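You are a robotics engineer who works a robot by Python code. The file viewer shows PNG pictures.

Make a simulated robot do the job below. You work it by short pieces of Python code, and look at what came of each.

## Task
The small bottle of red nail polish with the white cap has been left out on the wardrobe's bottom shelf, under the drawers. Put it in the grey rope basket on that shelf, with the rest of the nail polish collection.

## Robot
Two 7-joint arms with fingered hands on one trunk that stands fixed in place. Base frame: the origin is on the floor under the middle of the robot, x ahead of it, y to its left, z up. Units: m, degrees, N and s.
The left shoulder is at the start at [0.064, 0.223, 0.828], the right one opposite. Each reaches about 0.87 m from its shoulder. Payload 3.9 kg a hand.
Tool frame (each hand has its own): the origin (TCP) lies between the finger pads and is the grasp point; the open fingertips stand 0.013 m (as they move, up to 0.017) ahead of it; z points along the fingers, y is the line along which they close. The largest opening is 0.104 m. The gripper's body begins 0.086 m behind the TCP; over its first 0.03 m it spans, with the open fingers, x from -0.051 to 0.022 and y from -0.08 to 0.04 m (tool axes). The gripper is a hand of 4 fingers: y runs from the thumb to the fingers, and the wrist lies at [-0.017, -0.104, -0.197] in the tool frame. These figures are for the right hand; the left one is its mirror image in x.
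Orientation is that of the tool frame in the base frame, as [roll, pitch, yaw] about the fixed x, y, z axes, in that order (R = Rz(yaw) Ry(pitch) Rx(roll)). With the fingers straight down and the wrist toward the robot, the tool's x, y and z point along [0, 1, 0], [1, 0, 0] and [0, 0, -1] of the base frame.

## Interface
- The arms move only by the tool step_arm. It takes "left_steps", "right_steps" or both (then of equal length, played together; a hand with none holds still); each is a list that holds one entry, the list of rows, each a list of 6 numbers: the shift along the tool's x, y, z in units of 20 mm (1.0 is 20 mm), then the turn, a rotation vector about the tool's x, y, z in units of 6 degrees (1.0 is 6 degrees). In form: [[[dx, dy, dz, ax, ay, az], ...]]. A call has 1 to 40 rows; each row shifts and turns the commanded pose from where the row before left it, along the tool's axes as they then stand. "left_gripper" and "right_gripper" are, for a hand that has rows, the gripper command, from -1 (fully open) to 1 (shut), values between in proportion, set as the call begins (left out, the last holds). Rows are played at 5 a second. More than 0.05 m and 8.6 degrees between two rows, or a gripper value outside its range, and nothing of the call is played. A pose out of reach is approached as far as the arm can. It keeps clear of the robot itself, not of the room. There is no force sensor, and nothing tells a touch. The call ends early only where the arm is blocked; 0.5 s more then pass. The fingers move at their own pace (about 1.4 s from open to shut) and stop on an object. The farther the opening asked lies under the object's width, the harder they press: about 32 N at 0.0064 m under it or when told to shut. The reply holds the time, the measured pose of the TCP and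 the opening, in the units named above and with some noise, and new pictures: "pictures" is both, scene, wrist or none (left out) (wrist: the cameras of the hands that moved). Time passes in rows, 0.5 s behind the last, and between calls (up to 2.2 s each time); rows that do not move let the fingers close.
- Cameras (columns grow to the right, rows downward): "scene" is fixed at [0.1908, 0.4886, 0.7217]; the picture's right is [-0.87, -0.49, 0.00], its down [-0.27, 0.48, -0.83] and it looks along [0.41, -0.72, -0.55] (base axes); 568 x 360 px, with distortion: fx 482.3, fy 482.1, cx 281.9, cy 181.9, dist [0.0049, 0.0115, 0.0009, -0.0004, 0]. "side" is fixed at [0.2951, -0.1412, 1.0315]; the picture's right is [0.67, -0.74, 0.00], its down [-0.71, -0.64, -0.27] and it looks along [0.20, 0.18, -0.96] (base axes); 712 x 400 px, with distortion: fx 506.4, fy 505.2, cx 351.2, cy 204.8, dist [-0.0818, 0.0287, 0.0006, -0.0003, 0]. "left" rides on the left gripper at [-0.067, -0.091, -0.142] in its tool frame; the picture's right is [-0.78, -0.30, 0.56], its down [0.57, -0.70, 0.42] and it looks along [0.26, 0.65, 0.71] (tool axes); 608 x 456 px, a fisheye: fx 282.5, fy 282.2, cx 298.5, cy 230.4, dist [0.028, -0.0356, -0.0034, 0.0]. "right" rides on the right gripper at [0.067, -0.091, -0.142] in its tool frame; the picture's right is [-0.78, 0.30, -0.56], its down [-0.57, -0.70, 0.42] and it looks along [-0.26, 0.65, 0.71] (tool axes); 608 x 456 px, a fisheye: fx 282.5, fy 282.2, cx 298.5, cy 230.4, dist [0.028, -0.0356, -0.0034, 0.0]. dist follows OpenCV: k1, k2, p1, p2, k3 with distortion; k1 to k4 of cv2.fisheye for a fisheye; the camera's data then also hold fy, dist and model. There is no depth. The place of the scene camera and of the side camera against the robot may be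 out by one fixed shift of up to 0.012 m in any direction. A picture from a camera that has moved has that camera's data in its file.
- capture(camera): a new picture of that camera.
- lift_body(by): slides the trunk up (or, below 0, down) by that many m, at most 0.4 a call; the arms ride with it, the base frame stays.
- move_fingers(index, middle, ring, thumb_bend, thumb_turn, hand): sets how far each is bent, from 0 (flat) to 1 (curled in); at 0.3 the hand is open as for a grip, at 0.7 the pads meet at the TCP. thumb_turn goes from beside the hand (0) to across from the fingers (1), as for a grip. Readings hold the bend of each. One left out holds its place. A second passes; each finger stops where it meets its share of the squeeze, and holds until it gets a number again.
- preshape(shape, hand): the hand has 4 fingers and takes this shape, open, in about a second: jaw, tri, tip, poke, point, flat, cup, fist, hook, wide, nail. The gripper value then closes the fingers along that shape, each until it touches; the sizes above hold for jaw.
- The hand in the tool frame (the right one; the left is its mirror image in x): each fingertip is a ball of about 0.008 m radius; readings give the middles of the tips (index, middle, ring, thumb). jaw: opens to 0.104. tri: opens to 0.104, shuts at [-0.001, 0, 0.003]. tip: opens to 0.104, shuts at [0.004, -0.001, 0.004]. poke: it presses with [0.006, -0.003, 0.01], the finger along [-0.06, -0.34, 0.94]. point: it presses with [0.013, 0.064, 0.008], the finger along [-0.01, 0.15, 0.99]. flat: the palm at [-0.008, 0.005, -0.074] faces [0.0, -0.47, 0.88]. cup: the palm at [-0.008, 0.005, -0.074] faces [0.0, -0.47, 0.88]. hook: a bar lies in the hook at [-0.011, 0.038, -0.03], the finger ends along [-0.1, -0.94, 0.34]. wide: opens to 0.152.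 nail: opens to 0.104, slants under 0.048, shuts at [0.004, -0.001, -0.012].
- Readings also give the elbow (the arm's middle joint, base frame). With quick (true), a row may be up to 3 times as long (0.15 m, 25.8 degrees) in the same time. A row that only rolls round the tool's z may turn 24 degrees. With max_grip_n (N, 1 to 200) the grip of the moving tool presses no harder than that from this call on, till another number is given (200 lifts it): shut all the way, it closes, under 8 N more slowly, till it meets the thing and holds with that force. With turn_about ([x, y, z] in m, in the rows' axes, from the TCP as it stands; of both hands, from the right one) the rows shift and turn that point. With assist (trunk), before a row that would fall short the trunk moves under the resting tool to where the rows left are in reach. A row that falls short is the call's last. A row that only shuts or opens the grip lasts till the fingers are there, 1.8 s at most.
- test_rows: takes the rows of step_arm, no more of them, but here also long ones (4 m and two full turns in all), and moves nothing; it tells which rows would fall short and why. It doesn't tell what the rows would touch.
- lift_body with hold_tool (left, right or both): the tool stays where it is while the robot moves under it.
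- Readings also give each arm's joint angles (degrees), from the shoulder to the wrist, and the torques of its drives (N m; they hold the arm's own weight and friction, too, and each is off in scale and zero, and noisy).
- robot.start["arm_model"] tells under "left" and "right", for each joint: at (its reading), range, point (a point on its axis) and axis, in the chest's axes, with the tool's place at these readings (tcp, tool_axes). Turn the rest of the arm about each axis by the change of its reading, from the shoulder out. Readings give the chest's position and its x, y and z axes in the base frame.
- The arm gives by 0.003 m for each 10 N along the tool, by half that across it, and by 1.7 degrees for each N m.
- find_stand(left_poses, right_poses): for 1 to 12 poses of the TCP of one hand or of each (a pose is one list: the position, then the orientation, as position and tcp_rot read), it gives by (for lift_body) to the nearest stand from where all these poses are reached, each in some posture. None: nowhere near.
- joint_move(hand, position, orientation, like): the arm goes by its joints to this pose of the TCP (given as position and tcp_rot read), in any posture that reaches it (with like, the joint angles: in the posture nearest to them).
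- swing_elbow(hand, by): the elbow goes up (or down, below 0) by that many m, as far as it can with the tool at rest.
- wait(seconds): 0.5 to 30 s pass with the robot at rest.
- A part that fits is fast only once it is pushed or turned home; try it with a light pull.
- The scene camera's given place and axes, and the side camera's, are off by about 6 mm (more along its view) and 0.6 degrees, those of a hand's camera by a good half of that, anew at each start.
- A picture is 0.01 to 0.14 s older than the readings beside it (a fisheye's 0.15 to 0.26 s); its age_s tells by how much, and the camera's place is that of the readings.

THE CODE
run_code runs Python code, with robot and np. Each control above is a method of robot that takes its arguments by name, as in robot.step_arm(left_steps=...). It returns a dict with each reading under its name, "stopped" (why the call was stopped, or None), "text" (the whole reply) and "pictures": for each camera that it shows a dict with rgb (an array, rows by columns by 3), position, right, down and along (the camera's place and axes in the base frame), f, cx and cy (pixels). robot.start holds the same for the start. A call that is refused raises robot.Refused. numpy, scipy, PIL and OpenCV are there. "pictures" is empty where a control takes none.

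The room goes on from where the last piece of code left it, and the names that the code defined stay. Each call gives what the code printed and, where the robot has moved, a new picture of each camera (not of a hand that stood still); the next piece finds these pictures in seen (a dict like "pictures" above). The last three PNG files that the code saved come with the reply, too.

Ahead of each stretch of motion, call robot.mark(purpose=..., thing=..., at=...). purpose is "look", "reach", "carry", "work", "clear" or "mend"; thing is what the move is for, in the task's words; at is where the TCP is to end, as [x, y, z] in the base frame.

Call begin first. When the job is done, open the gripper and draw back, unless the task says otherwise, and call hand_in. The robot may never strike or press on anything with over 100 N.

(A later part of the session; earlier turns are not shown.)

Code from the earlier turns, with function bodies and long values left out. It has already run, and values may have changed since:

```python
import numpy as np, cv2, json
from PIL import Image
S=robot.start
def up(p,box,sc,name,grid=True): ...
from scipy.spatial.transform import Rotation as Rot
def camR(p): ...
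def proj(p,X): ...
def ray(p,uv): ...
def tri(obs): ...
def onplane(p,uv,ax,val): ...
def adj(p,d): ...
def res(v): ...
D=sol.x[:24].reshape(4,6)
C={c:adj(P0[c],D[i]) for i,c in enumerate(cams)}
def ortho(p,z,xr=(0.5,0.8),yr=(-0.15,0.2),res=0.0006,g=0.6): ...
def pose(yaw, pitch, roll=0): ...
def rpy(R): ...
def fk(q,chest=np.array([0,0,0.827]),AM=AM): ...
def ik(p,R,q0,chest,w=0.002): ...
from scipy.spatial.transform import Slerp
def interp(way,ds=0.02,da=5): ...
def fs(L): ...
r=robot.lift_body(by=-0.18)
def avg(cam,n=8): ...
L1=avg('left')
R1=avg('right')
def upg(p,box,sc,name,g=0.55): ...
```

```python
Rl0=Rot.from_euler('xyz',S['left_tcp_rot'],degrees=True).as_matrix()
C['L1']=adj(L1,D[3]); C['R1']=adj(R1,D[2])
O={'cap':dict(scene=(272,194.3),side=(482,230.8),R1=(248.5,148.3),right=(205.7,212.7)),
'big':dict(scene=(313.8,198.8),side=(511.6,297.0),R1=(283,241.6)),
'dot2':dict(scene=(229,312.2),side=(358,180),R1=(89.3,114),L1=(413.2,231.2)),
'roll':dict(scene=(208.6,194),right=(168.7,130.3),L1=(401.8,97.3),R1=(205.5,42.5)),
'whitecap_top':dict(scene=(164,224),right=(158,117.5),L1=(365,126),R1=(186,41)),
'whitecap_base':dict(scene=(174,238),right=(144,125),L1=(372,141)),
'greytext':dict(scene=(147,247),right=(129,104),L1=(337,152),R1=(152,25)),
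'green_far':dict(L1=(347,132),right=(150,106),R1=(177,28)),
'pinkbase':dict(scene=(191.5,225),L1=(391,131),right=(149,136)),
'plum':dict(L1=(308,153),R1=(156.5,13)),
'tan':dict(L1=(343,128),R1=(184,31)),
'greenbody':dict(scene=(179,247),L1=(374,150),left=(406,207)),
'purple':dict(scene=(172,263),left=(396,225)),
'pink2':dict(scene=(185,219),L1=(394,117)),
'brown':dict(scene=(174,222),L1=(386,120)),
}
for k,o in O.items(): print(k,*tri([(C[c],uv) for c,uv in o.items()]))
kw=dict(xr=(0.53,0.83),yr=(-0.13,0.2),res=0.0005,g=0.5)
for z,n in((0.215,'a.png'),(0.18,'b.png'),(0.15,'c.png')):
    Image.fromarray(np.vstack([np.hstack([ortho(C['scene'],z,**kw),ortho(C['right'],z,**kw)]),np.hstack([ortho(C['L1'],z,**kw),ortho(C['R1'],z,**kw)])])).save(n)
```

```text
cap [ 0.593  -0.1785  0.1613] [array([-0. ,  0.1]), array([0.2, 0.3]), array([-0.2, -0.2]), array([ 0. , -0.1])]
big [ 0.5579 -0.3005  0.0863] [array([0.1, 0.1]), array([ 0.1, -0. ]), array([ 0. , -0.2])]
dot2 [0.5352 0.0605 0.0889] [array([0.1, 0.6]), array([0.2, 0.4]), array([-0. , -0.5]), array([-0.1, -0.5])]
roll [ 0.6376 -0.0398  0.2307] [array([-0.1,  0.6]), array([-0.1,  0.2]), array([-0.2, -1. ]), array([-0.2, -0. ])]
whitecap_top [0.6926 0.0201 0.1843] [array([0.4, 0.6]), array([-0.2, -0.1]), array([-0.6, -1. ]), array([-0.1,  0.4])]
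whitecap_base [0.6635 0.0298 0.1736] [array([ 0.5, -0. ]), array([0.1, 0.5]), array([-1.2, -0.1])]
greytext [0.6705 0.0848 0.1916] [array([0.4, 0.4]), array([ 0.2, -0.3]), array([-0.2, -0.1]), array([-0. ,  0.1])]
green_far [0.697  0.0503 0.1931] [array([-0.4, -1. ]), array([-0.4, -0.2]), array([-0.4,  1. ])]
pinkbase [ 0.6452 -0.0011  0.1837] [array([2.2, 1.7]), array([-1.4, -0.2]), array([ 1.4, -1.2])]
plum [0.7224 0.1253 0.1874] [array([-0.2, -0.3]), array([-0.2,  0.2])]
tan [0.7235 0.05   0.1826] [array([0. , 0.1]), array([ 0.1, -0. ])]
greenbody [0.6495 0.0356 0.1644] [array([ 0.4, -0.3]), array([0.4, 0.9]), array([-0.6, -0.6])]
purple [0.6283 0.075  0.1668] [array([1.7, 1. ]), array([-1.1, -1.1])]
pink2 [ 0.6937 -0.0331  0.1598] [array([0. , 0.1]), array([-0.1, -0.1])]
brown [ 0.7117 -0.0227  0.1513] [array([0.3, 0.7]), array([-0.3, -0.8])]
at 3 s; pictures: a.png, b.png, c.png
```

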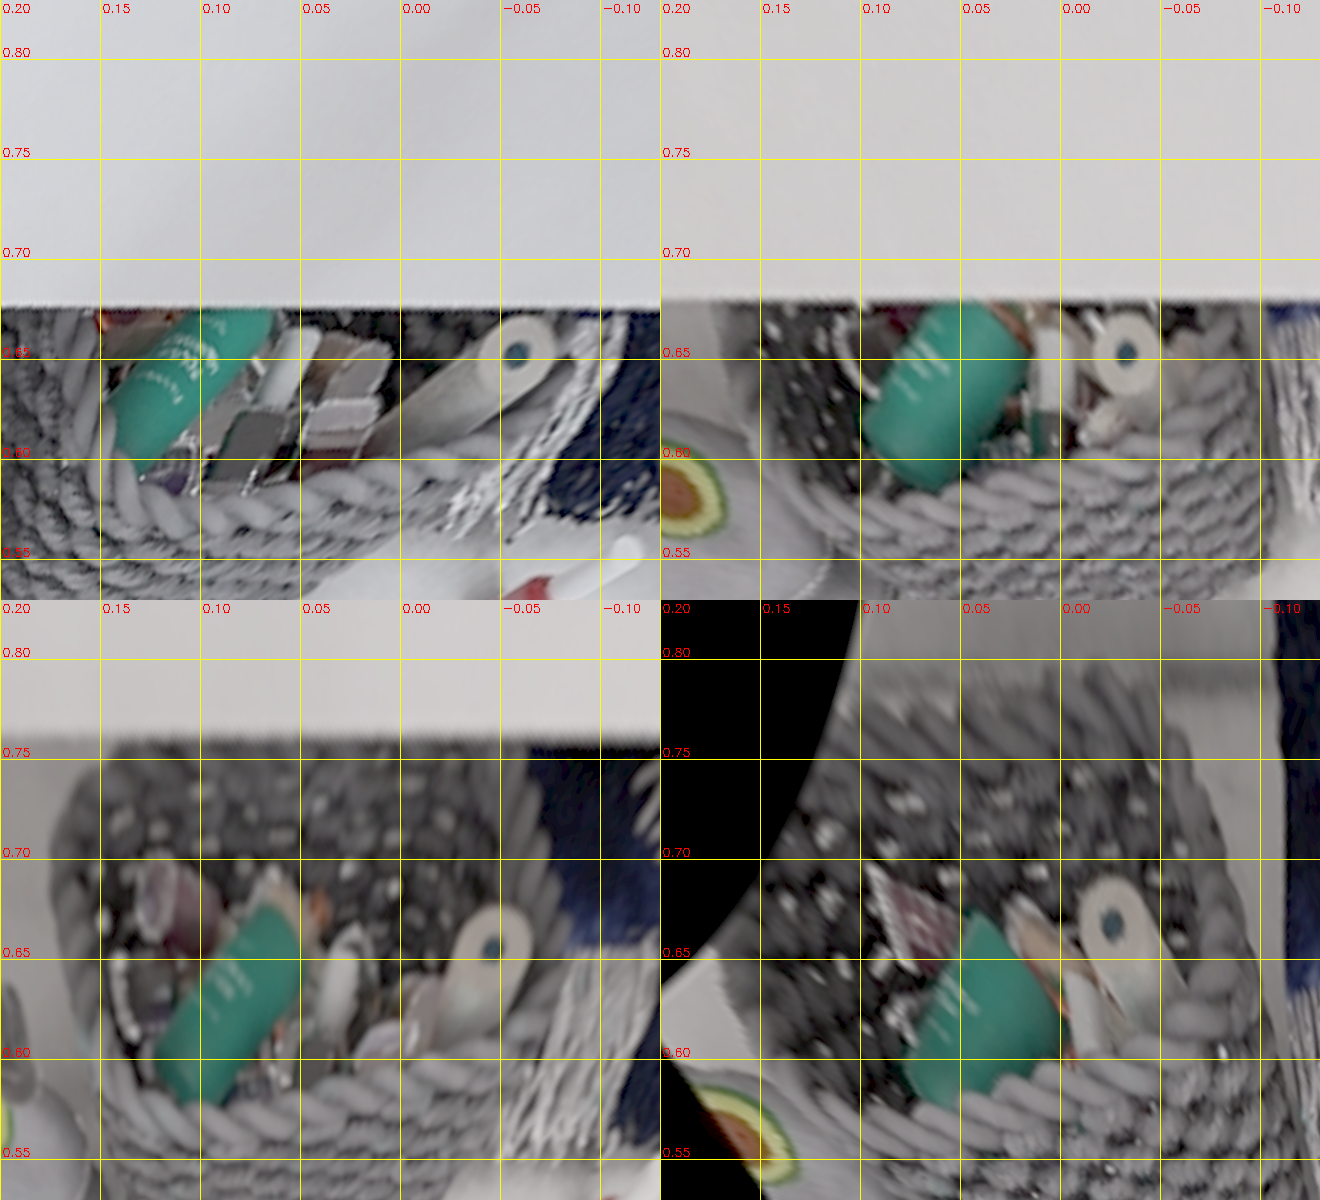

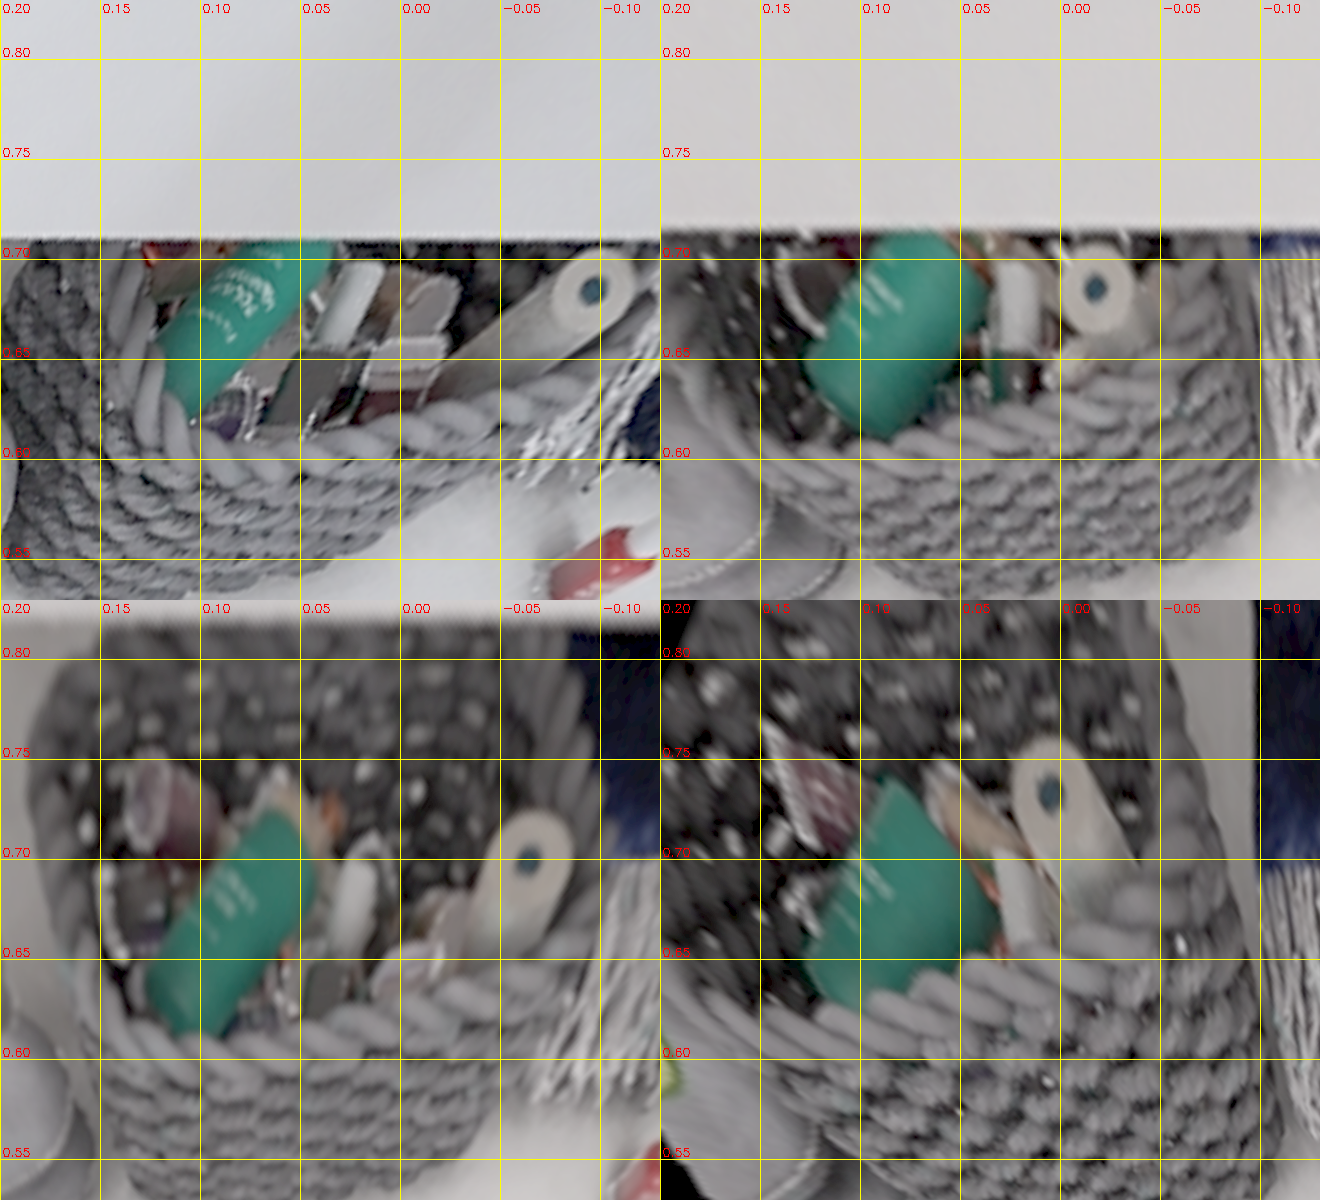

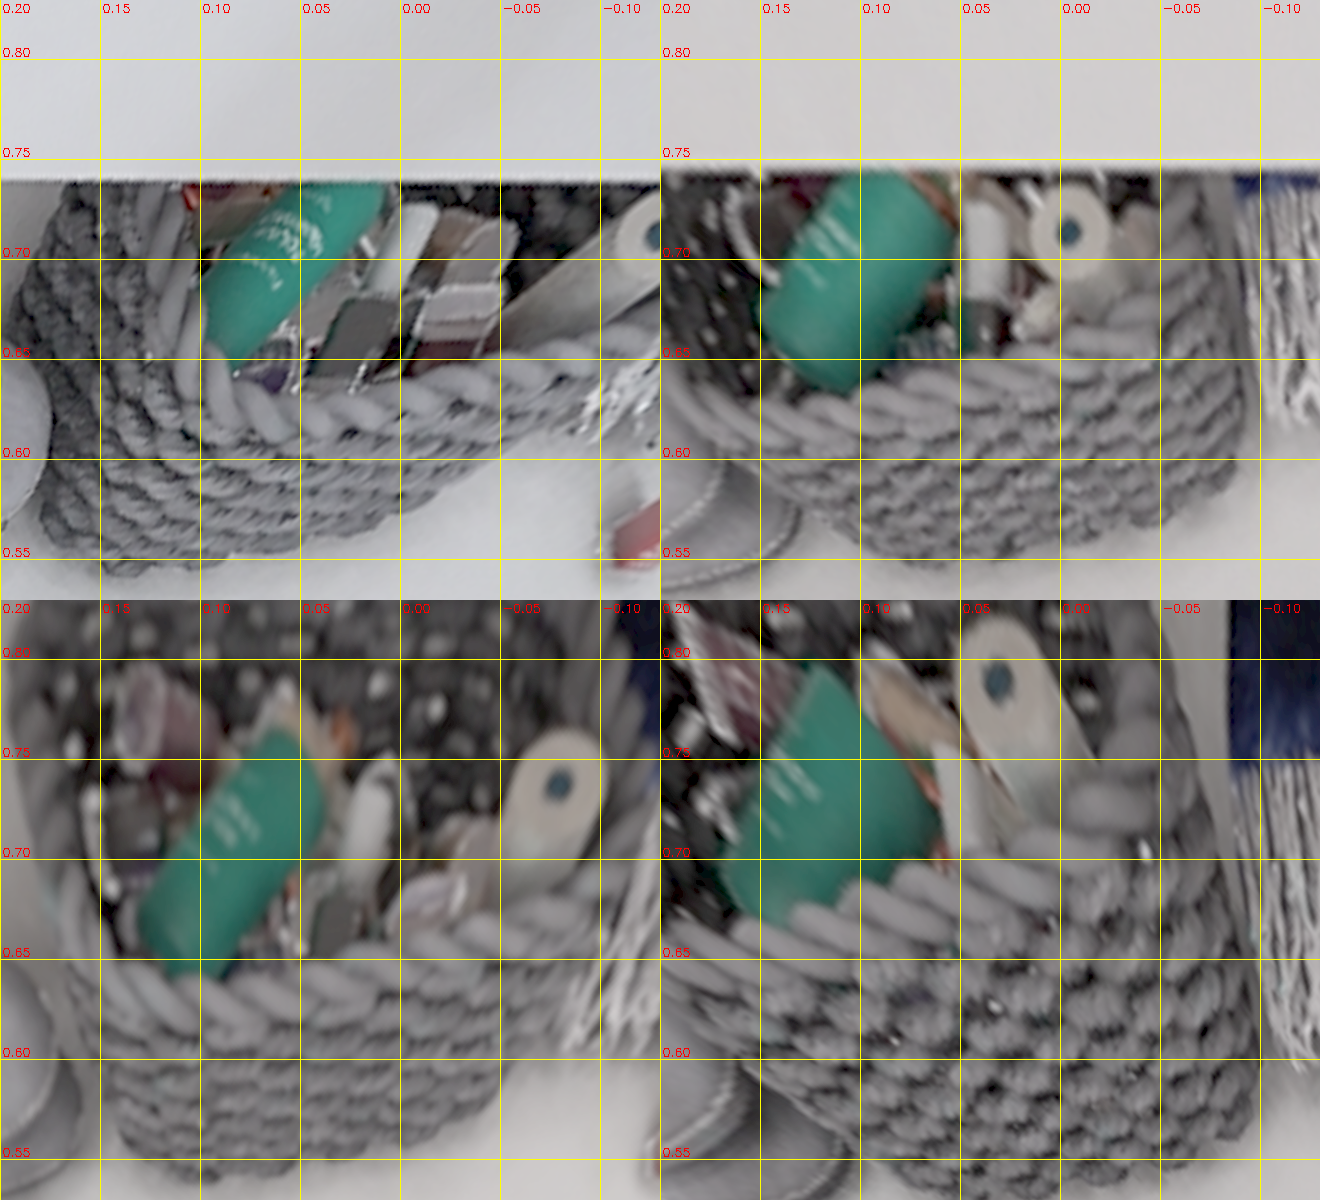

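```python
r=robot.preshape(shape='tip',hand='right'); print({k:v for k,v in r.items() if k.startswith('right')})
```

```text
{'right_position': [0.3943, -0.2655, 0.2643], 'right_tcp_rot': [-179.9, 0.0, 90.0], 'right_finger_gap': 0.0983, 'right_shape': 'tip', 'right_bend': [0.32, 0.9, 0.92, 0.3, 0.98], 'right_fingertips': [[0.0118, 0.0582, 0.0024], [-0.0114, -0.0033, -0.0413], [-0.0301, -0.0062, -0.049], [-0.0008, -0.0602, 0.001]], 'right_joint angles': [-27.6, 39.8, -16.8, 137.1, 6.3, -63.3, 34.8], 'right_joint torques': [1.22, 2.41, 3.96, 8.98, -1.6, 0.76, 0.08], 'right_elbow': [-0.0403, -0.3952, 0.4425]}
at 4 s; pictures: scene, right, side
```

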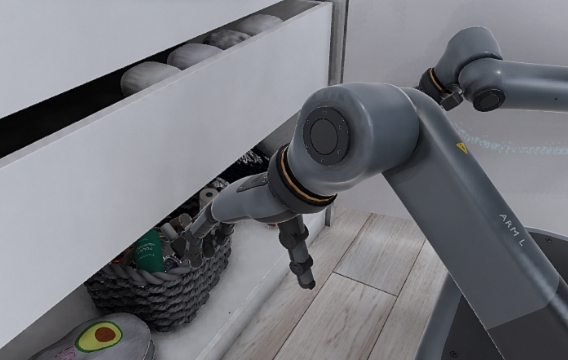

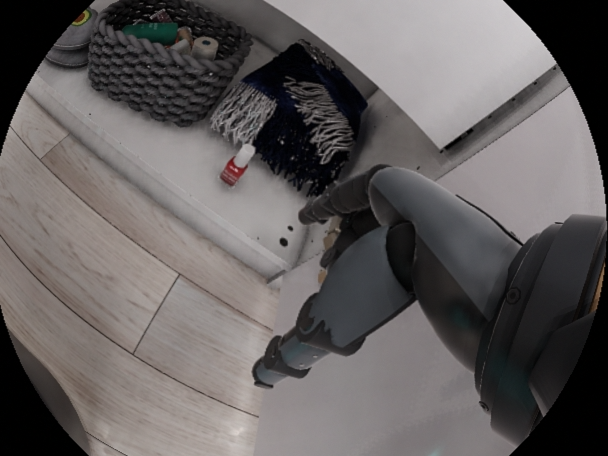

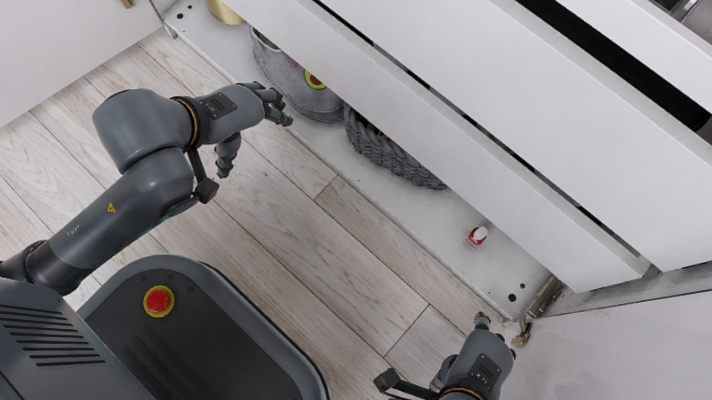

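```python
def caps(a,b,r0,r1=None,n=None):
    a=np.array(a,float);b=np.array(b,float); r1=r0 if r1 is None else r1
    n=n or max(2,int(np.linalg.norm(b-a)/0.008)+1)
    return [np.r_[a+(b-a)*t,r0+(r1-r0)*t] for t in np.linspace(0,1,n)]
ax_=np.array([0,0.6018,0.7987]); W=np.array([-0.017,-0.104,-0.197])
def hand(idx,th,curl=True):
    H=[]
    # idx, th: tip middles
    f=(0.059-idx[1])/0.05
    pip=np.array([0.013,0.052-0.012*f,-0.04+0.008*f]); 
    H+=caps([0.013,0.026,-0.072],pip,0.012,0.011)+caps(pip,idx,0.011,0.009)
    for x,tp in ((-0.012,[-0.0114,-0.0033,-0.0413]),(-0.037,[-0.0301,-0.0062,-0.049])):
        if curl: H+=caps([x,0.026,-0.072],[x,0.026,-0.028],0.012,0.011)+caps([x,0.026,-0.028],[tp[0],0.003,-0.025],0.011,0.01)+caps([tp[0],0.003,-0.025],tp,0.01,0.009)
        else: H+=caps([x,0.026,-0.072],[x,0.055,-0.04],0.012,0.011)+caps([x,0.055,-0.04],[x,0.06,0.002],0.011,0.009)
    for x in (0.008,-0.013,-0.034):
        H+=caps([x,0.02,-0.075],[x*0.8-0.003,-0.04,-0.118],0.017,0.022)
    g=(th[1]+0.06)/0.05
    mcp=np.array([0,-0.055+0.017*g,-0.048])
    H+=caps([-0.003,-0.04,-0.1],mcp,0.022,0.014)+caps(mcp,th,0.013,0.009)
    H+=caps(W+ax_*0.075,W+ax_*0.03,0.034,0.04)+caps(W+ax_*0.02,W-ax_*0.02,0.05)
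    H+=caps([0.067,-0.091,-0.142],[0.07,-0.099,-0.151],0.02)+caps([0.07,-0.099,-0.151],W+ax_*0.045,0.01)
    return np.array(H)
def overlay(p,pos,R,H,box,sc,name,mirror=False):
    up(p,box,sc,name,grid=True); im=np.array(Image.open(name)); m=np.zeros(im.shape[:2],np.uint8)
    Hh=H.copy()
    if mirror: Hh[:,0]*=-1
    X=Hh[:,:3]@R.T+pos; uv=proj(p,X); d=np.linalg.norm(X-p['position'],axis=1)
    for (u,v),r_,dd in zip(uv,Hh[:,3],d):
        cv2.circle(m,(int((u-box[0]+.5)*sc),int((v-box[1]+.5)*sc)),int(r_/dd*p['f']*sc),255,-1)
    cs,_=cv2.findContours(m,cv2.RETR_LIST,cv2.CHAIN_APPROX_NONE); cv2.drawContours(im,cs,-1,(0,255,0),1)
    Image.fromarray(im).save(name)
def PR(r,h='right'): return np.array(r[h+'_position']),Rot.from_euler('xyz',r[h+'_tcp_rot'],degrees=True).as_matrix()
Hj=hand([0.012,0.059,0.003],[0,-0.06,0.001],False)
overlay(adj(seen['scene'],D[0]),*PR(r,'left'),Hj,(160,60,460,310),4,'a.png',True)
overlay(adj(seen['side'],D[1]),*PR(r,'left'),Hj,(70,60,320,230),5,'b.png',True)
overlay(C['scene'],*PR(S,'left'),Hj,(140,0,460,160),4,'c.png',True)
```

```text
at 4 s; pictures: a.png, b.png, c.png
```

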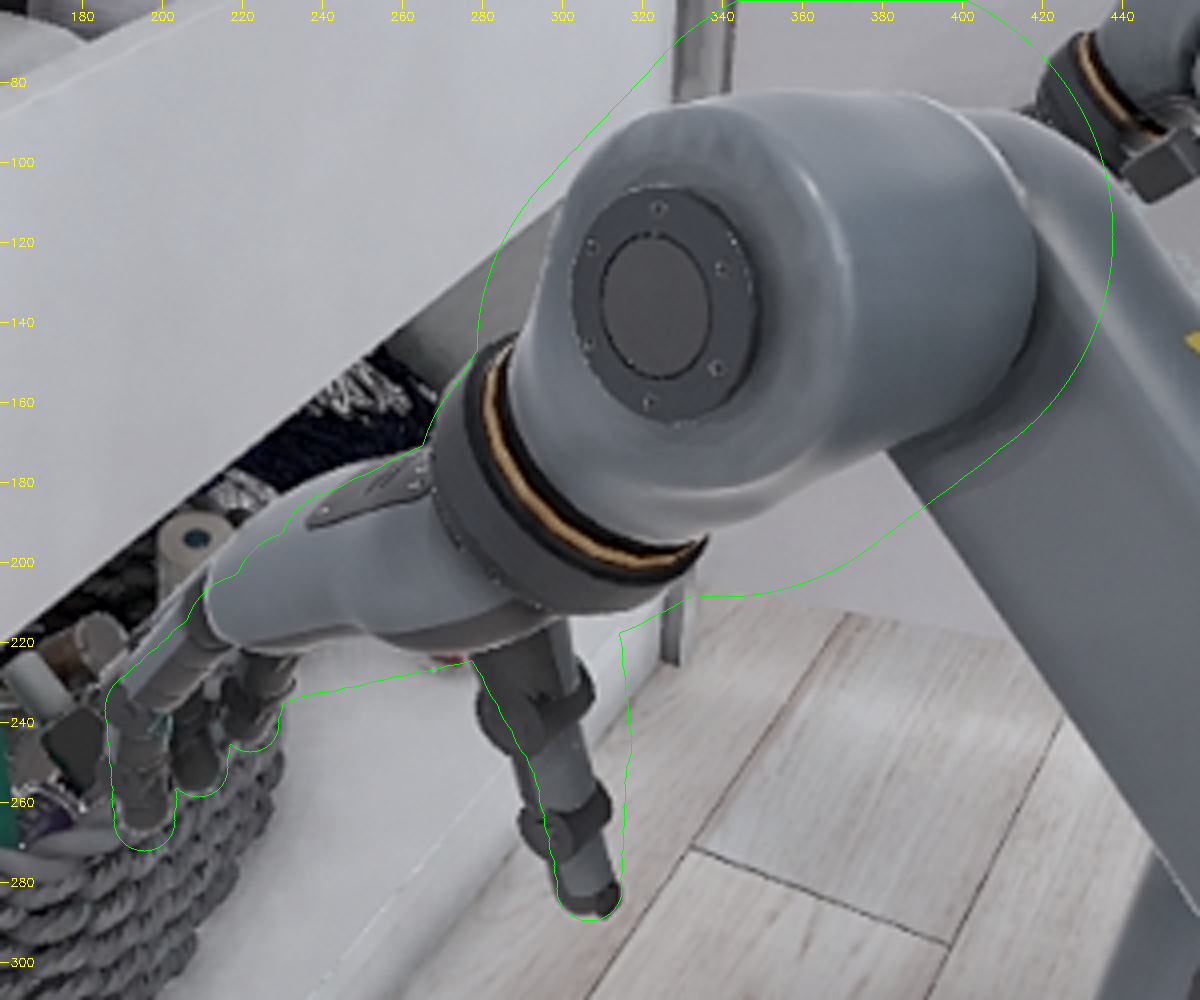

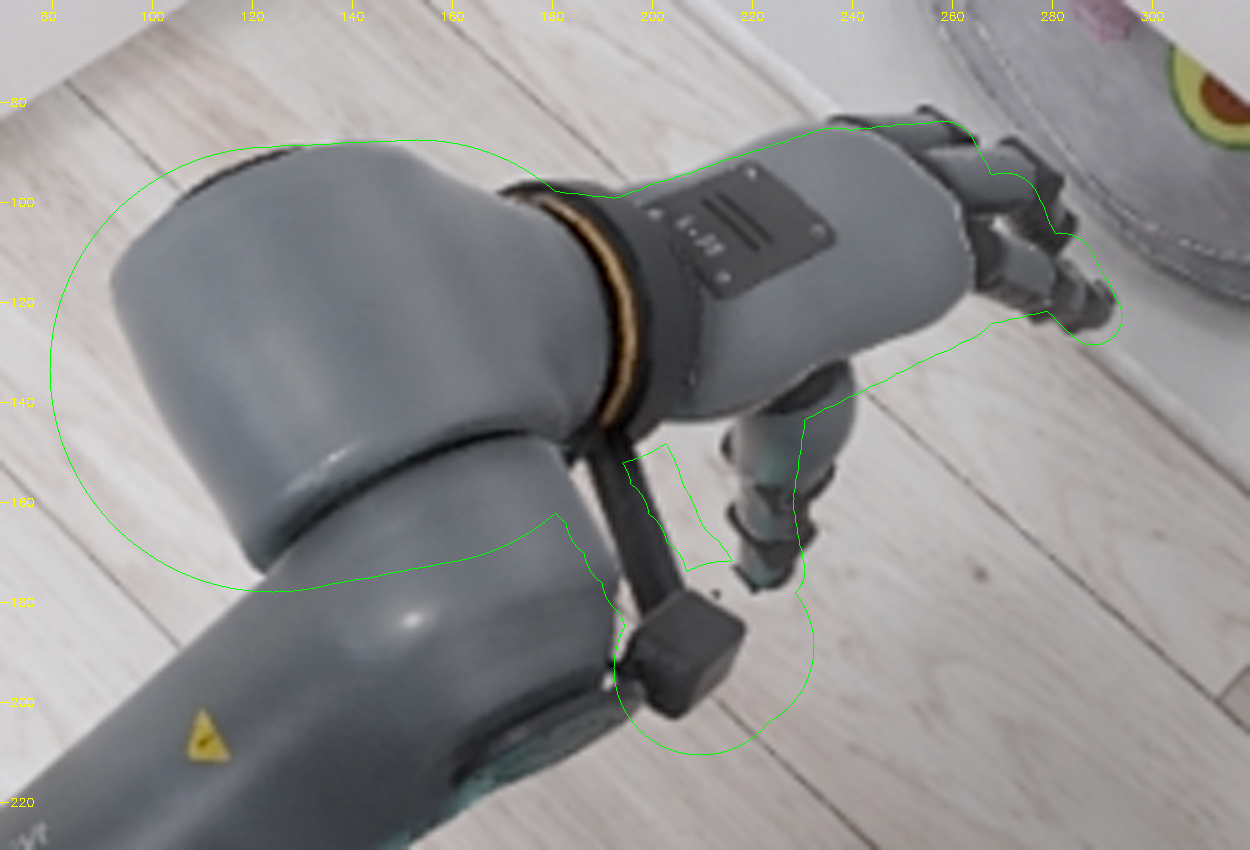

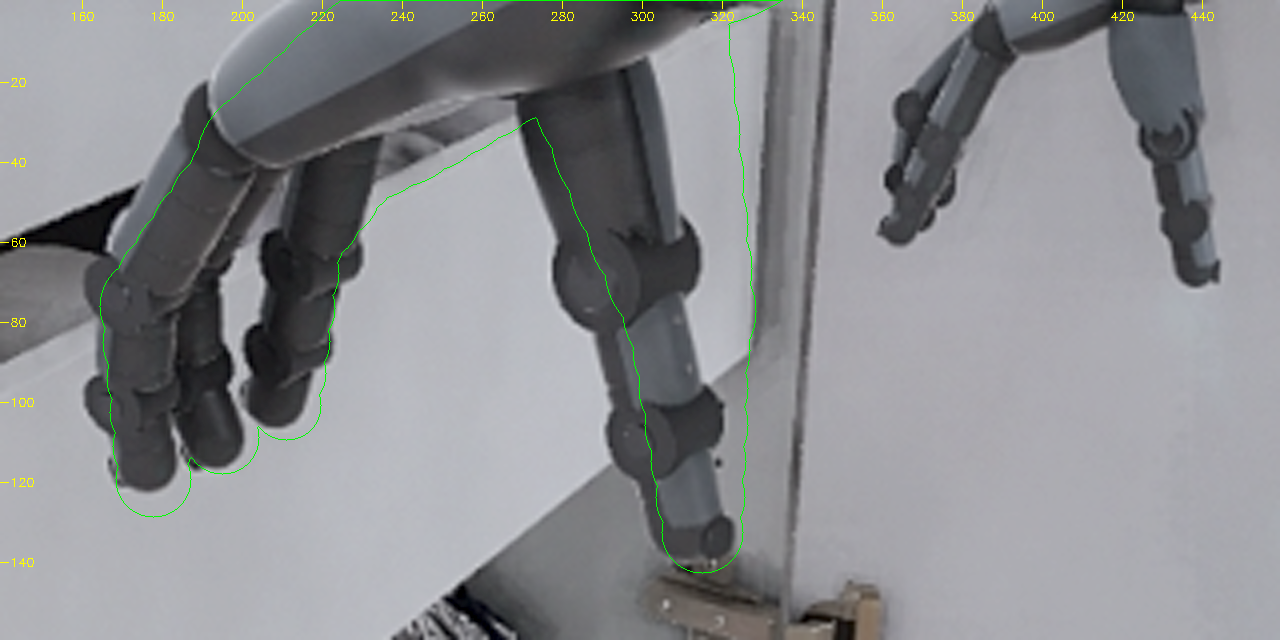

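```python
def hand(idx,th):
    H=[]
    f=(0.059-idx[1])/0.05
    pip=np.array([0.013,0.052-0.012*f,-0.04+0.008*f]); 
    H+=caps([0.013,0.026,-0.076],pip,0.012,0.011)+caps(pip,idx,0.011,0.009)
    for x,tp in ((-0.012,[-0.0114,-0.0033,-0.0413]),(-0.036,[-0.0301,-0.0062,-0.049])):
        H+=caps([x,0.026,-0.076],[x,0.028,-0.031],0.012,0.011)+caps([x,0.028,-0.031],[tp[0],0.003,-0.026],0.011,0.01)+caps([tp[0],0.003,-0.026],tp,0.01,0.009)
    for x in (0.008,-0.013,-0.035):
        H+=caps([x,0.02,-0.082],[x*0.8-0.003,-0.04,-0.122],0.016,0.02)
    g=(th[1]+0.06)/0.05
    mcp=np.array([0,-0.048+0.015*g,-0.048])
    H+=caps([-0.003,-0.033,-0.1],mcp,0.02,0.014)+caps(mcp,th,0.013,0.009)
    H+=caps(W+ax_*0.075,W+ax_*0.03,0.035,0.04)+caps(W+ax_*0.01,W-ax_*0.01,0.052)
    H+=caps([0.067,-0.091,-0.142],[0.07,-0.099,-0.151],0.018)+caps([0.07,-0.099,-0.151],W+ax_*0.045,0.01)
    return np.array(H)
Hc=hand([0.008,0.017,0.005],[0,-0.018,0.004]); Ho=hand([0.009,0.032,0.006],[0,-0.033,0.005])
rim=np.array([(0.583,0.10),(0.585,0.07),(0.593,0.03),(0.603,-0.01),(0.613,-0.045),(0.628,-0.068),(0.655,-0.076),(0.70,-0.068),(0.75,-0.05),(0.78,-0.02),(0.775,0.05),(0.76,0.12),(0.74,0.158),(0.69,0.168),(0.635,0.157),(0.598,0.137),(0.583,0.10)])
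rimp=np.array([a+(b-a)*t for a,b in zip(rim[:-1],rim[1:]) for t in np.linspace(0,1,8,endpoint=False)])
def seg(X,a,b):
    a=np.array(a);b=np.array(b); t=np.clip((X-a)@(b-a)/((b-a)@(b-a)),0,1); return np.linalg.norm(X-a-t[:,None]*(b-a),axis=1)
def clear(X,r_):
    o={}
    dx=0.549-X[:,0]; dz=0.343-X[:,2]
    o['drawer']=np.min(np.where((dx>0)&(dz>0),np.hypot(dx,dz),np.maximum(dx,dz))-r_)
    dx=0.518-X[:,0]; dz=X[:,2]-0.089
    o['shelf']=np.min(np.where((dx>0)&(dz>0),np.hypot(dx,dz),np.maximum(dx,dz))-r_)
    d=np.min(np.linalg.norm(X[:,None,:2]-rimp[None],axis=2),1)
    o['rim']=np.min(np.hypot(d,np.maximum(X[:,2]-0.2,0))-0.011-r_)
    d=np.maximum(np.hypot(X[:,0]-0.6376,X[:,1]+0.04)-0.018,0)
    o['roll']=np.min(np.hypot(d,np.maximum(X[:,2]-0.232,0))-r_)
    o['green']=np.min(seg(X,[0.635,0.10,0.165],[0.69,0.063,0.177])-0.022-r_)
    o['door']=np.min(X[:,1]-(-0.325-np.maximum(0.5-X[:,0],0)*0.22)-r_)
    return o
def TR(psi,th,ro=0):
    # tool z heading psi, pitched down th, tool y level; ro>0 raises the finger side
    T=np.array([[0,0,1.],[0,-1,0],[1,0,0]])
    return Rot.from_euler('ZYX',[psi,th,-ro],degrees=True).as_matrix()@T
def hclear(p,R,H): return clear(H[:,:3]@R.T+p,H[:,3])
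def fmt(o): return ' '.join('%s %.0f'%(k,v*1000) for k,v in o.items())
def bottle(thp):
    d=np.array([-np.cos(np.radians(thp)),0,np.sin(np.radians(thp))]); g=np.array([0.004,0,0.004])
    return np.array(caps(g-d*0.002,g+d*0.02,0.009)+caps(g+d*0.033,g+d*0.05,0.017)),g+d*0.062,d
best=[]
for thp in (20,30,40):
  B,bt,d=bottle(thp)
  for psi in (20,35,50,65):
    for th in (15,25,35):
      for ro in (-15,0,15,30):
        R=TR(psi,th,ro); p=np.array([0.635,0.05,0.172])-R@bt
        o=hclear(p,R,Ho); o2=hclear(p,R,Hc); o={k:min(o[k],o2[k]) for k in o}
        best.append((min(o.values()),thp,psi,th,ro,p.round(3),fmt(o),np.degrees(np.arccos(-(R@d)[2])).round()))
best.sort(key=lambda b:-b[0])
for b in best[:30]: print(b[1:])
for thp in (20,30,40):
    for psi in (25,40,55):
        R=TR(psi,thp); p=np.array([0.593,-0.1785,0.15])-R@np.array([0.004,0,0.004]); print(thp,psi,fmt(hclear(p,R,Ho)))
```

```text
(20, 50, 35, 15, array([0.63 , 0.066, 0.229]), 'drawer 31 shelf 122 rim 8 roll 13 green 33 door 272', np.float64(20.0))
(20, 35, 35, 15, array([0.635, 0.067, 0.229]), 'drawer 32 shelf 122 rim 6 roll 24 green 27 door 305', np.float64(20.0))
(20, 20, 35, 15, array([0.639, 0.066, 0.229]), 'drawer 15 shelf 122 rim 6 roll 34 green 24 door 320', np.float64(20.0))
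(30, 50, 35, 15, array([0.624, 0.057, 0.231]), 'drawer 30 shelf 124 rim 6 roll 10 green 40 door 265', np.float64(14.0))
(20, 50, 35, 0, array([0.642, 0.058, 0.231]), 'drawer 9 shelf 119 rim 10 roll 5 green 32 door 277', np.float64(15.0))
(30, 50, 35, 0, array([0.635, 0.05 , 0.233]), 'drawer 16 shelf 121 rim 7 roll 4 green 38 door 270', np.float64(5.0))
(30, 35, 35, 15, array([0.627, 0.06 , 0.231]), 'drawer 31 shelf 124 rim 4 roll 23 green 33 door 298', np.float64(14.0))
(20, 35, 35, 0, array([0.644, 0.056, 0.231]), 'drawer 3 shelf 119 rim 7 roll 19 green 33 door 299', np.float64(15.0))
(20, 65, 35, 15, array([0.626, 0.064, 0.229]), 'drawer 29 shelf 122 rim 3 roll 4 green 38 door 216', np.float64(20.0))
(40, 50, 35, 0, array([0.628, 0.042, 0.233]), 'drawer 20 shelf 121 rim 3 roll 3 green 45 door 263', np.float64(5.0))
(30, 20, 35, 15, array([0.63 , 0.062, 0.231]), 'drawer 25 shelf 124 rim 3 roll 35 green 29 door 315', np.float64(14.0))
(20, 20, 35, 30, array([0.632, 0.078, 0.225]), 'drawer 41 shelf 111 rim 3 roll 41 green 16 door 327', np.float64(30.0))
(40, 50, 35, 15, array([0.619, 0.048, 0.232]), 'drawer 31 shelf 124 rim 3 roll 7 green 46 door 257', np.float64(13.0))
(30, 35, 35, 0, array([0.635, 0.05 , 0.233]), 'drawer 12 shelf 121 rim 3 roll 18 green 38 door 292', np.float64(5.0))
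(40, 20, 35, 15, array([0.62 , 0.057, 0.232]), 'drawer 34 shelf 124 rim 3 roll 36 green 33 door 310', np.float64(13.0))
(40, 35, 35, 15, array([0.619, 0.052, 0.232]), 'drawer 32 shelf 124 rim 2 roll 21 green 39 door 290', np.float64(13.0))
(30, 20, 35, 30, array([0.623, 0.072, 0.227]), 'drawer 39 shelf 113 rim 1 roll 40 green 22 door 321', np.float64(26.0))
(20, 50, 25, 0, array([0.635, 0.05 , 0.232]), 'drawer 30 shelf 112 rim 1 roll 3 green 39 door 261', np.float64(5.0))
(40, 20, 35, 0, array([0.625, 0.046, 0.233]), 'drawer 11 shelf 121 rim 1 roll 25 green 39 door 306', np.float64(5.0))
(30, 65, 35, 15, array([0.623, 0.054, 0.231]), 'drawer 28 shelf 124 rim 3 roll -0 green 42 door 206', np.float64(14.0))
(30, 20, 35, 0, array([0.635, 0.05 , 0.233]), 'drawer 0 shelf 121 rim -1 roll 27 green 35 door 310', np.float64(5.0))
(40, 35, 35, 0, array([0.626, 0.044, 0.233]), 'drawer 21 shelf 121 rim -1 roll 19 green 43 door 286', np.float64(5.0))
(20, 50, 25, 15, array([0.624, 0.058, 0.23 ]), 'drawer 49 shelf 116 rim -1 roll 9 green 38 door 259', np.float64(15.0))
(20, 35, 35, 30, array([0.625, 0.076, 0.225]), 'drawer 41 shelf 111 rim -2 roll 32 green 23 door 311', np.float64(30.0))
(20, 35, 25, 15, array([0.626, 0.061, 0.23 ]), 'drawer 49 shelf 116 rim -2 roll 24 green 31 door 297', np.float64(15.0))
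(40, 20, 35, 30, array([0.614, 0.066, 0.228]), 'drawer 38 shelf 114 rim -3 roll 39 green 28 door 315', np.float64(24.0))
(40, 20, 25, 15, array([0.61 , 0.053, 0.229]), 'drawer 52 shelf 115 rim -3 roll 39 green 35 door 306', np.float64(20.0))
(30, 50, 25, 0, array([0.628, 0.042, 0.232]), 'drawer 37 shelf 112 rim -3 roll 3 green 45 door 255', np.float64(5.0))
(40, 20, 15, 0, array([0.606, 0.039, 0.225]), 'drawer 70 shelf 99 rim -3 roll 22 green 44 door 299', np.float64(25.0))
(40, 20, 15, -15, array([0.609, 0.029, 0.224]), 'drawer 53 shelf 91 rim -3 roll 10 green 51 door 286', np.float64(28.0))
20 25 drawer 112 shelf 24 rim 75 roll 97 green 210 door 73
20 40 drawer 115 shelf 24 rim 83 roll 104 green 218 door 55
20 55 drawer 110 shelf 24 rim 91 roll 113 green 226 door 16
30 25 drawer 86 shelf 33 rim 75 roll 97 green 211 door 73
30 40 drawer 91 shelf 33 rim 83 roll 105 green 218 door 55
30 55 drawer 89 shelf 33 rim 92 roll 114 green 227 door 24
40 25 drawer 60 shelf 42 rim 76 roll 98 green 211 door 74
40 40 drawer 68 shelf 42 rim 84 roll 106 green 219 door 57
40 55 drawer 70 shelf 42 rim 92 roll 114 green 227 door 36
at 4 s; pictures: none, as the robot has not moved
```

```python
from scipy.interpolate import CubicSpline
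from scipy.spatial.transform import RotationSpline
def smooth(way,n,ease=0.6):
    P=np.array([w[0] for w in way],float); Rs=Rot.from_matrix([w[1] for w in way])
    d=np.linalg.norm(np.diff(P,axis=0),axis=1)+0.12*(Rs[:-1].inv()*Rs[1:]).magnitude()
    t=np.r_[0,np.cumsum(d)]/d.sum()
    u=np.linspace(0,1,n+1)[1:]; u=(1-ease)*u+ease*(3*u**2-2*u**3)
    if len(way)==2: return [(P[0]+(P[1]-P[0])*s,Slerp([0,1],Rs)(min(s,1)).as_matrix()) for s in u]
    cs=CubicSpline(t,P,bc_type='natural'); rs=RotationSpline(t,Rs)
    return [(cs(s),rs(s).as_matrix()) for s in u]
def rows(start,path):
    p,R=start; out=[]
    for q,Q in path:
        out.append([*(R.T@(q-p)/0.02),*(np.degrees(Rot.from_matrix(R.T@Q).as_rotvec())/6)]); p,R=q,Q
    return [[[float(v) for v in row] for row in out]]
def pclear(path,H):
    o=[hclear(p,R,H) for p,R in path]; return fmt({k:min(x[k] for x in o) for k in o[0]})
def show(r): print({k:v for k,v in r.items() if k.startswith('right') or k in('stopped','time','chest position')})
cur=PR(r)
Rg=TR(45,25); cap=np.array([0.593,-0.1785,0.1613]); pg=cap-[0,0,0.011]-Rg@np.array([0.004,-0.001,0.004])
pre=pg-Rg[:,2]*0.05
Hw=hand([0.012,0.058,0.002],[0,-0.06,0.001])
mid=(np.array([0.47,-0.245,0.225]),Slerp([0,1],Rot.from_matrix([cur[1],Rg]))(0.62).as_matrix())
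path=smooth([cur,mid,(pre,Rg)],20)
print(pg,pre,np.degrees(Rot.from_matrix(cur[1].T@Rg).magnitude()))
print(pclear(path,Hw),'|',pclear(path,Ho))
rw=rows(cur,path); A=np.array(rw[0]); print(np.linalg.norm(A[:,:3],axis=1).max()*0.02,np.linalg.norm(A[:,3:],axis=1).max()*6)
print(robot.test_rows(right_steps=rw)['text'])
Rp=TR(42,35,15)
full=path+[(pg,Rg),(np.array([0.53,-0.10,0.27]),TR(42,20,5)),(np.array([0.53,0.03,0.28]),TR(42,15,10)),(np.array([0.62,0.06,0.278]),TR(42,15,15)),(np.array([0.635,0.065,0.23]),Rp)]
print(robot.test_rows(right_steps=rows(cur,full))['text'])
q=np.array(r['right_joint angles']); ch=np.array(r['chest position'])
for i,(p,R) in enumerate(full):
    q,e=ik(p,R,q,ch); pts=fk(q,ch)[2]
    if i%3==0 or i>18: print(np.round(q),round(e,3),pts[3].round(3),pts[5].round(3))
```

```text
[ 0.5899 -0.183   0.1484] [ 0.5579 -0.215   0.1695] 77.65952567350128
drawer 73 shelf 50 rim 133 roll 152 green 261 door -2 | drawer 79 shelf 50 rim 131 roll 152 green 263 door -2
0.013682282738116554 5.724047670523712
every row is in reach
right fingertips at the last pose, as now bent (base frame): [[0.604, -0.25, 0.18], [0.526, -0.242, 0.177], [0.512, -0.25, 0.164], [0.515, -0.172, 0.17]]
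right hand would fall short: row 22, 23, 24, 25 (row 22: the arm would meet the robot's body; short by 0.124 m and 5.0 degrees; another posture of the arm reaches the last pose; with assist the robot looks for a place from which the rows are in reach)
right fingertips at the last pose, as now bent (base frame): [[0.683, 0.038, 0.251], [0.604, 0.038, 0.245], [0.592, 0.026, 0.234], [0.589, 0.103, 0.217]]
[-28.  39. -16. 136.   7. -62.  35.] 0.0 [-0.041 -0.391  0.437] [ 0.29  -0.285  0.457]
[-29.  34. -14. 133.   9. -54.  39.] 0.0 [-0.05  -0.371  0.427] [ 0.291 -0.299  0.438]
[-29.  26. -11. 127.  11. -44.  43.] 0.0 [-0.056 -0.338  0.411] [ 0.292 -0.312  0.403]
[-28.  18. -10. 120.  14. -33.  47.] 0.0 [-0.049 -0.299  0.393] [ 0.297 -0.313  0.358]
[-24.  10.  -9. 110.  17. -24.  49.] 0.0 [-0.027 -0.265  0.377] [ 0.313 -0.303  0.312]
[-19.   5.  -7. 100.  20. -16.  50.] 0.0 [ 0.001 -0.241  0.366] [ 0.334 -0.288  0.272]
[-14.   2.  -6.  93.  22. -10.  50.] 0.0 [ 0.024 -0.228  0.361] [ 0.35  -0.275  0.243]
[-13.   1.  -6.  91.  23.  -8.  51.] 0.0 [ 0.029 -0.225  0.361] [ 0.353 -0.272  0.237]
[-6. -4. -4. 81. 22. -5. 48.] 0.0 [ 0.068 -0.202  0.359] [ 0.385 -0.24   0.216]
[-28. -21. -15. 108.   6. -10.  43.] 0.001 [-0.017 -0.106  0.396] [ 0.318 -0.153  0.313]
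[-17.  -3. -30. 106. 107.  19. -43.] 0.011 [ 0.01  -0.192  0.365] [ 0.315 -0.029  0.297]
[  2.  -7. -26.  87.  99.  21. -35.] 0.001 [ 0.107 -0.172  0.365] [ 0.406 -0.003  0.287]
[ 13.  -1. -29.  81. 135.  35. -68.] 0.002 [ 0.161 -0.201  0.372] [0.432 0.012 0.307]
at 4 s; pictures: scene, side
```

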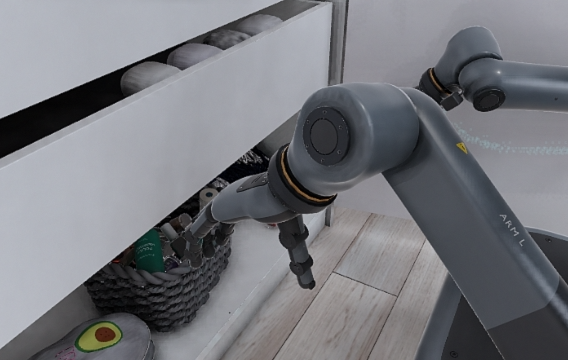

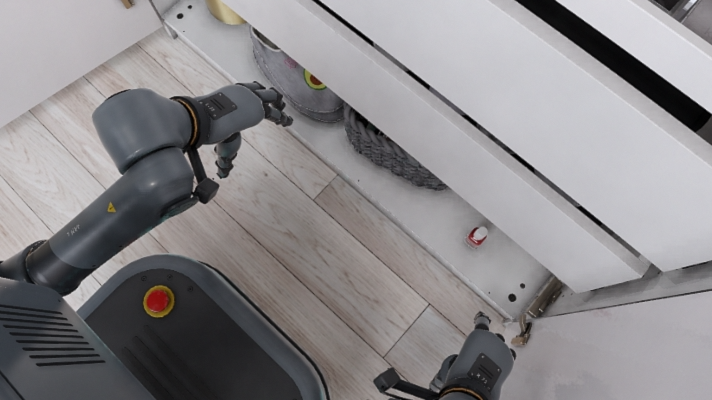

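```python
def mkapp(psi,th):
    Rg=TR(psi,th); pg=cap-[0,0,0.011]-Rg@np.array([0.004,-0.001,0.004]); pre=pg-Rg[:,2]*0.045
    mid=(np.array([0.475,-0.215,0.222]),Slerp([0,1],Rot.from_matrix([cur[1],Rg]))(0.6).as_matrix())
    return Rg,pg,pre,mid
for psi in (35,45):
    Rg,pg,pre,mid=mkapp(psi,25); print(psi,pclear(smooth([cur,mid,(pre,Rg)],20),Ho))
Rg,pg,pre,mid=mkapp(40,25)
app=smooth([cur,mid,(pre,Rg)],8)+[(pg,Rg)]
def tst(path): return robot.test_rows(right_steps=rows(cur,path))['text'].split('\n')[0]
for psi in (40,50,60):
  for th in (15,25):
    way=[(pg,Rg),(np.array([0.565,-0.15,0.22]),TR((40+psi)/2,25,0)),(np.array([0.555,-0.06,0.278]),TR(psi,th,5)),(np.array([0.58,0.03,0.282]),TR(psi,th,10)),(np.array([0.625,0.06,0.275]),TR(psi,th,15)),(np.array([0.635,0.065,0.23]),TR(psi,35,15))]
    cp=smooth(way,20,0)
    print(psi,th,pclear(cp,Hc)); print('    ',tst(app+cp))
```

```text
35 drawer 79 shelf 48 rim 119 roll 140 green 251 door 27
45 drawer 77 shelf 48 rim 126 roll 147 green 259 door 19
40 15 drawer 13 shelf 51 rim 8 roll 18 green 31 door 62
     right hand would fall short: row 8, 9, 10, 11, 12, 13, 14, 15, 16, 17, 18, 19, 20, 21, 22, 23, 24, 25, 26, 27, 28, 29 (row 8: the arm would meet the robot's body; short by 0.009 m and 3.0 degrees; another posture of the arm reaches the last pose; with assist the robot looks for a place from which the rows are in reach)
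40 25 drawer -0 shelf 49 rim 8 roll 18 green 31 door 61
     right hand would fall short: row 8, 9, 10, 11, 12, 13, 14, 15, 16, 17, 18, 19, 20, 21, 22, 23, 24, 25, 26, 27, 28, 29 (row 8: the arm would meet the robot's body; short by 0.009 m and 3.0 degrees; another posture of the arm reaches the last pose; with assist the robot looks for a place from which the rows are in reach)
50 15 drawer 13 shelf 49 rim 11 roll 10 green 32 door 60
     right hand would fall short: row 8, 9, 10, 11, 12, 13, 14, 19, 20, 21, 22, 23, 24, 25, 26, 27, 28, 29 (row 8: the arm would meet the robot's body; short by 0.009 m and 3.0 degrees; another posture of the arm reaches the last pose; with assist the robot looks for a place from which the rows are in reach)
50 25 drawer -1 shelf 47 rim 11 roll 10 green 32 door 59
     right hand would fall short: row 8, 9, 10, 11, 12, 13, 14, 15, 16, 17, 18, 19, 20, 21, 22, 23, 24, 25, 26, 27, 28, 29 (row 8: the arm would meet the robot's body; short by 0.009 m and 3.0 degrees; another posture of the arm reaches the last pose; with assist the robot looks for a place from which the rows are in reach)
60 15 drawer 12 shelf 47 rim 14 roll 5 green 34 door 58
     right hand would fall short: row 8, 9, 10, 24, 25, 26, 27, 28, 29 (row 8: the arm would meet the robot's body; short by 0.009 m and 3.0 degrees; another posture of the arm reaches the last pose; with assist the robot looks for a place from which the rows are in reach)
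60 25 drawer -2 shelf 46 rim 14 roll 5 green 34 door 58
     right hand would fall short: row 8, 9, 10, 25 (row 8: the arm would meet the robot's body; short by 0.009 m and 3.0 degrees; another posture of the arm reaches the last pose; with assist the robot looks for a place from which the rows are in reach)
at 4 s; pictures: scene, side
```

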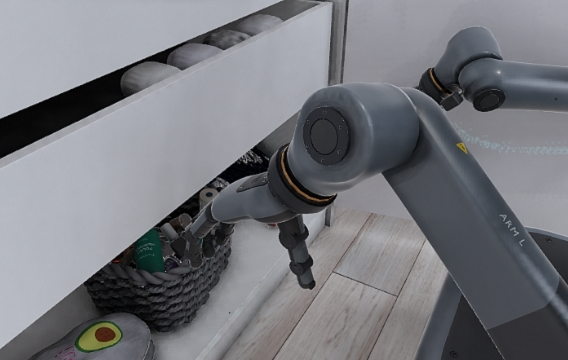

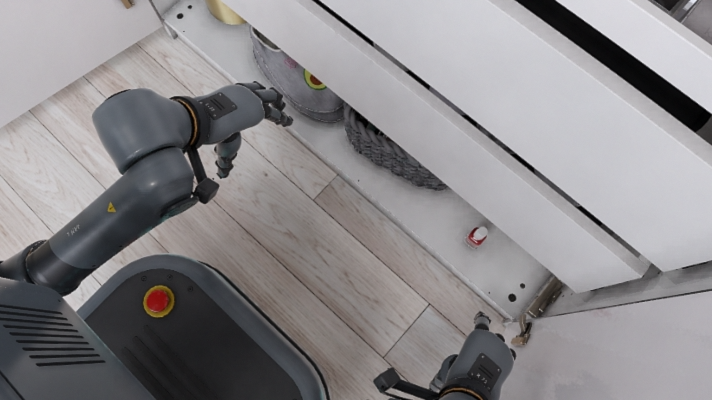

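```python
for psi in (40,45,50):
  for th in (25,30,35):
    Rg,pg,pre,mid=mkapp(psi,th)
    app=smooth([cur,mid,(pre,Rg)],16)
    fin=smooth([(pre,Rg),(pg,Rg),],3)+smooth([(pg,Rg),(pg+[-0.005,0.005,0.05],Rg)],3)
    print(psi,th,pclear(app+fin,Ho)); print('    ',tst(app+fin)[:170])
q=np.array(r['right_joint angles']); q[3]=2; pts=fk(q,ch)[2]; print(np.linalg.norm(pts[5]-pts[1]))
```

```text
40 25 drawer 78 shelf 29 rim 82 roll 103 green 215 door 26
     right hand would fall short: row 16, 18, 19, 20, 21, 22 (row 16: the arm would meet the robot's body; short by 0.005 m and 1.0 degrees; another posture of the arm reaches
40 30 drawer 75 shelf 33 rim 82 roll 104 green 216 door 27
     right hand would fall short: row 18, 19, 20, 21, 22 (row 18: joint 7 at its end (1 is at the shoulder); short by 0.014 m and 0.0 degrees; another posture of the arm reach
40 35 drawer 65 shelf 38 rim 83 roll 104 green 216 door 27
     every row is in reach
45 25 drawer 77 shelf 29 rim 85 roll 106 green 218 door 19
     right hand would fall short: row 15 (row 15: the arm would meet the robot's body; short by 0.011 m and 3.0 degrees; another posture of the arm reaches the last pose; with
45 30 drawer 75 shelf 33 rim 85 roll 106 green 218 door 21
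     every row is in reach
45 35 drawer 66 shelf 38 rim 85 roll 107 green 219 door 23
     every row is in reach
50 25 drawer 75 shelf 29 rim 87 roll 109 green 221 door 12
     right hand would fall short: row 19 (row 19: the arm would meet the robot's body; short by 0.007 m and 0.0 degrees; another posture of the arm reaches the last pose; with
50 30 drawer 73 shelf 33 rim 88 roll 109 green 221 door 15
     every row is in reach
50 35 drawer 66 shelf 38 rim 88 roll 110 green 221 door 18
     every row is in reach
0.6339443027674192
at 4 s; pictures: scene, side
```

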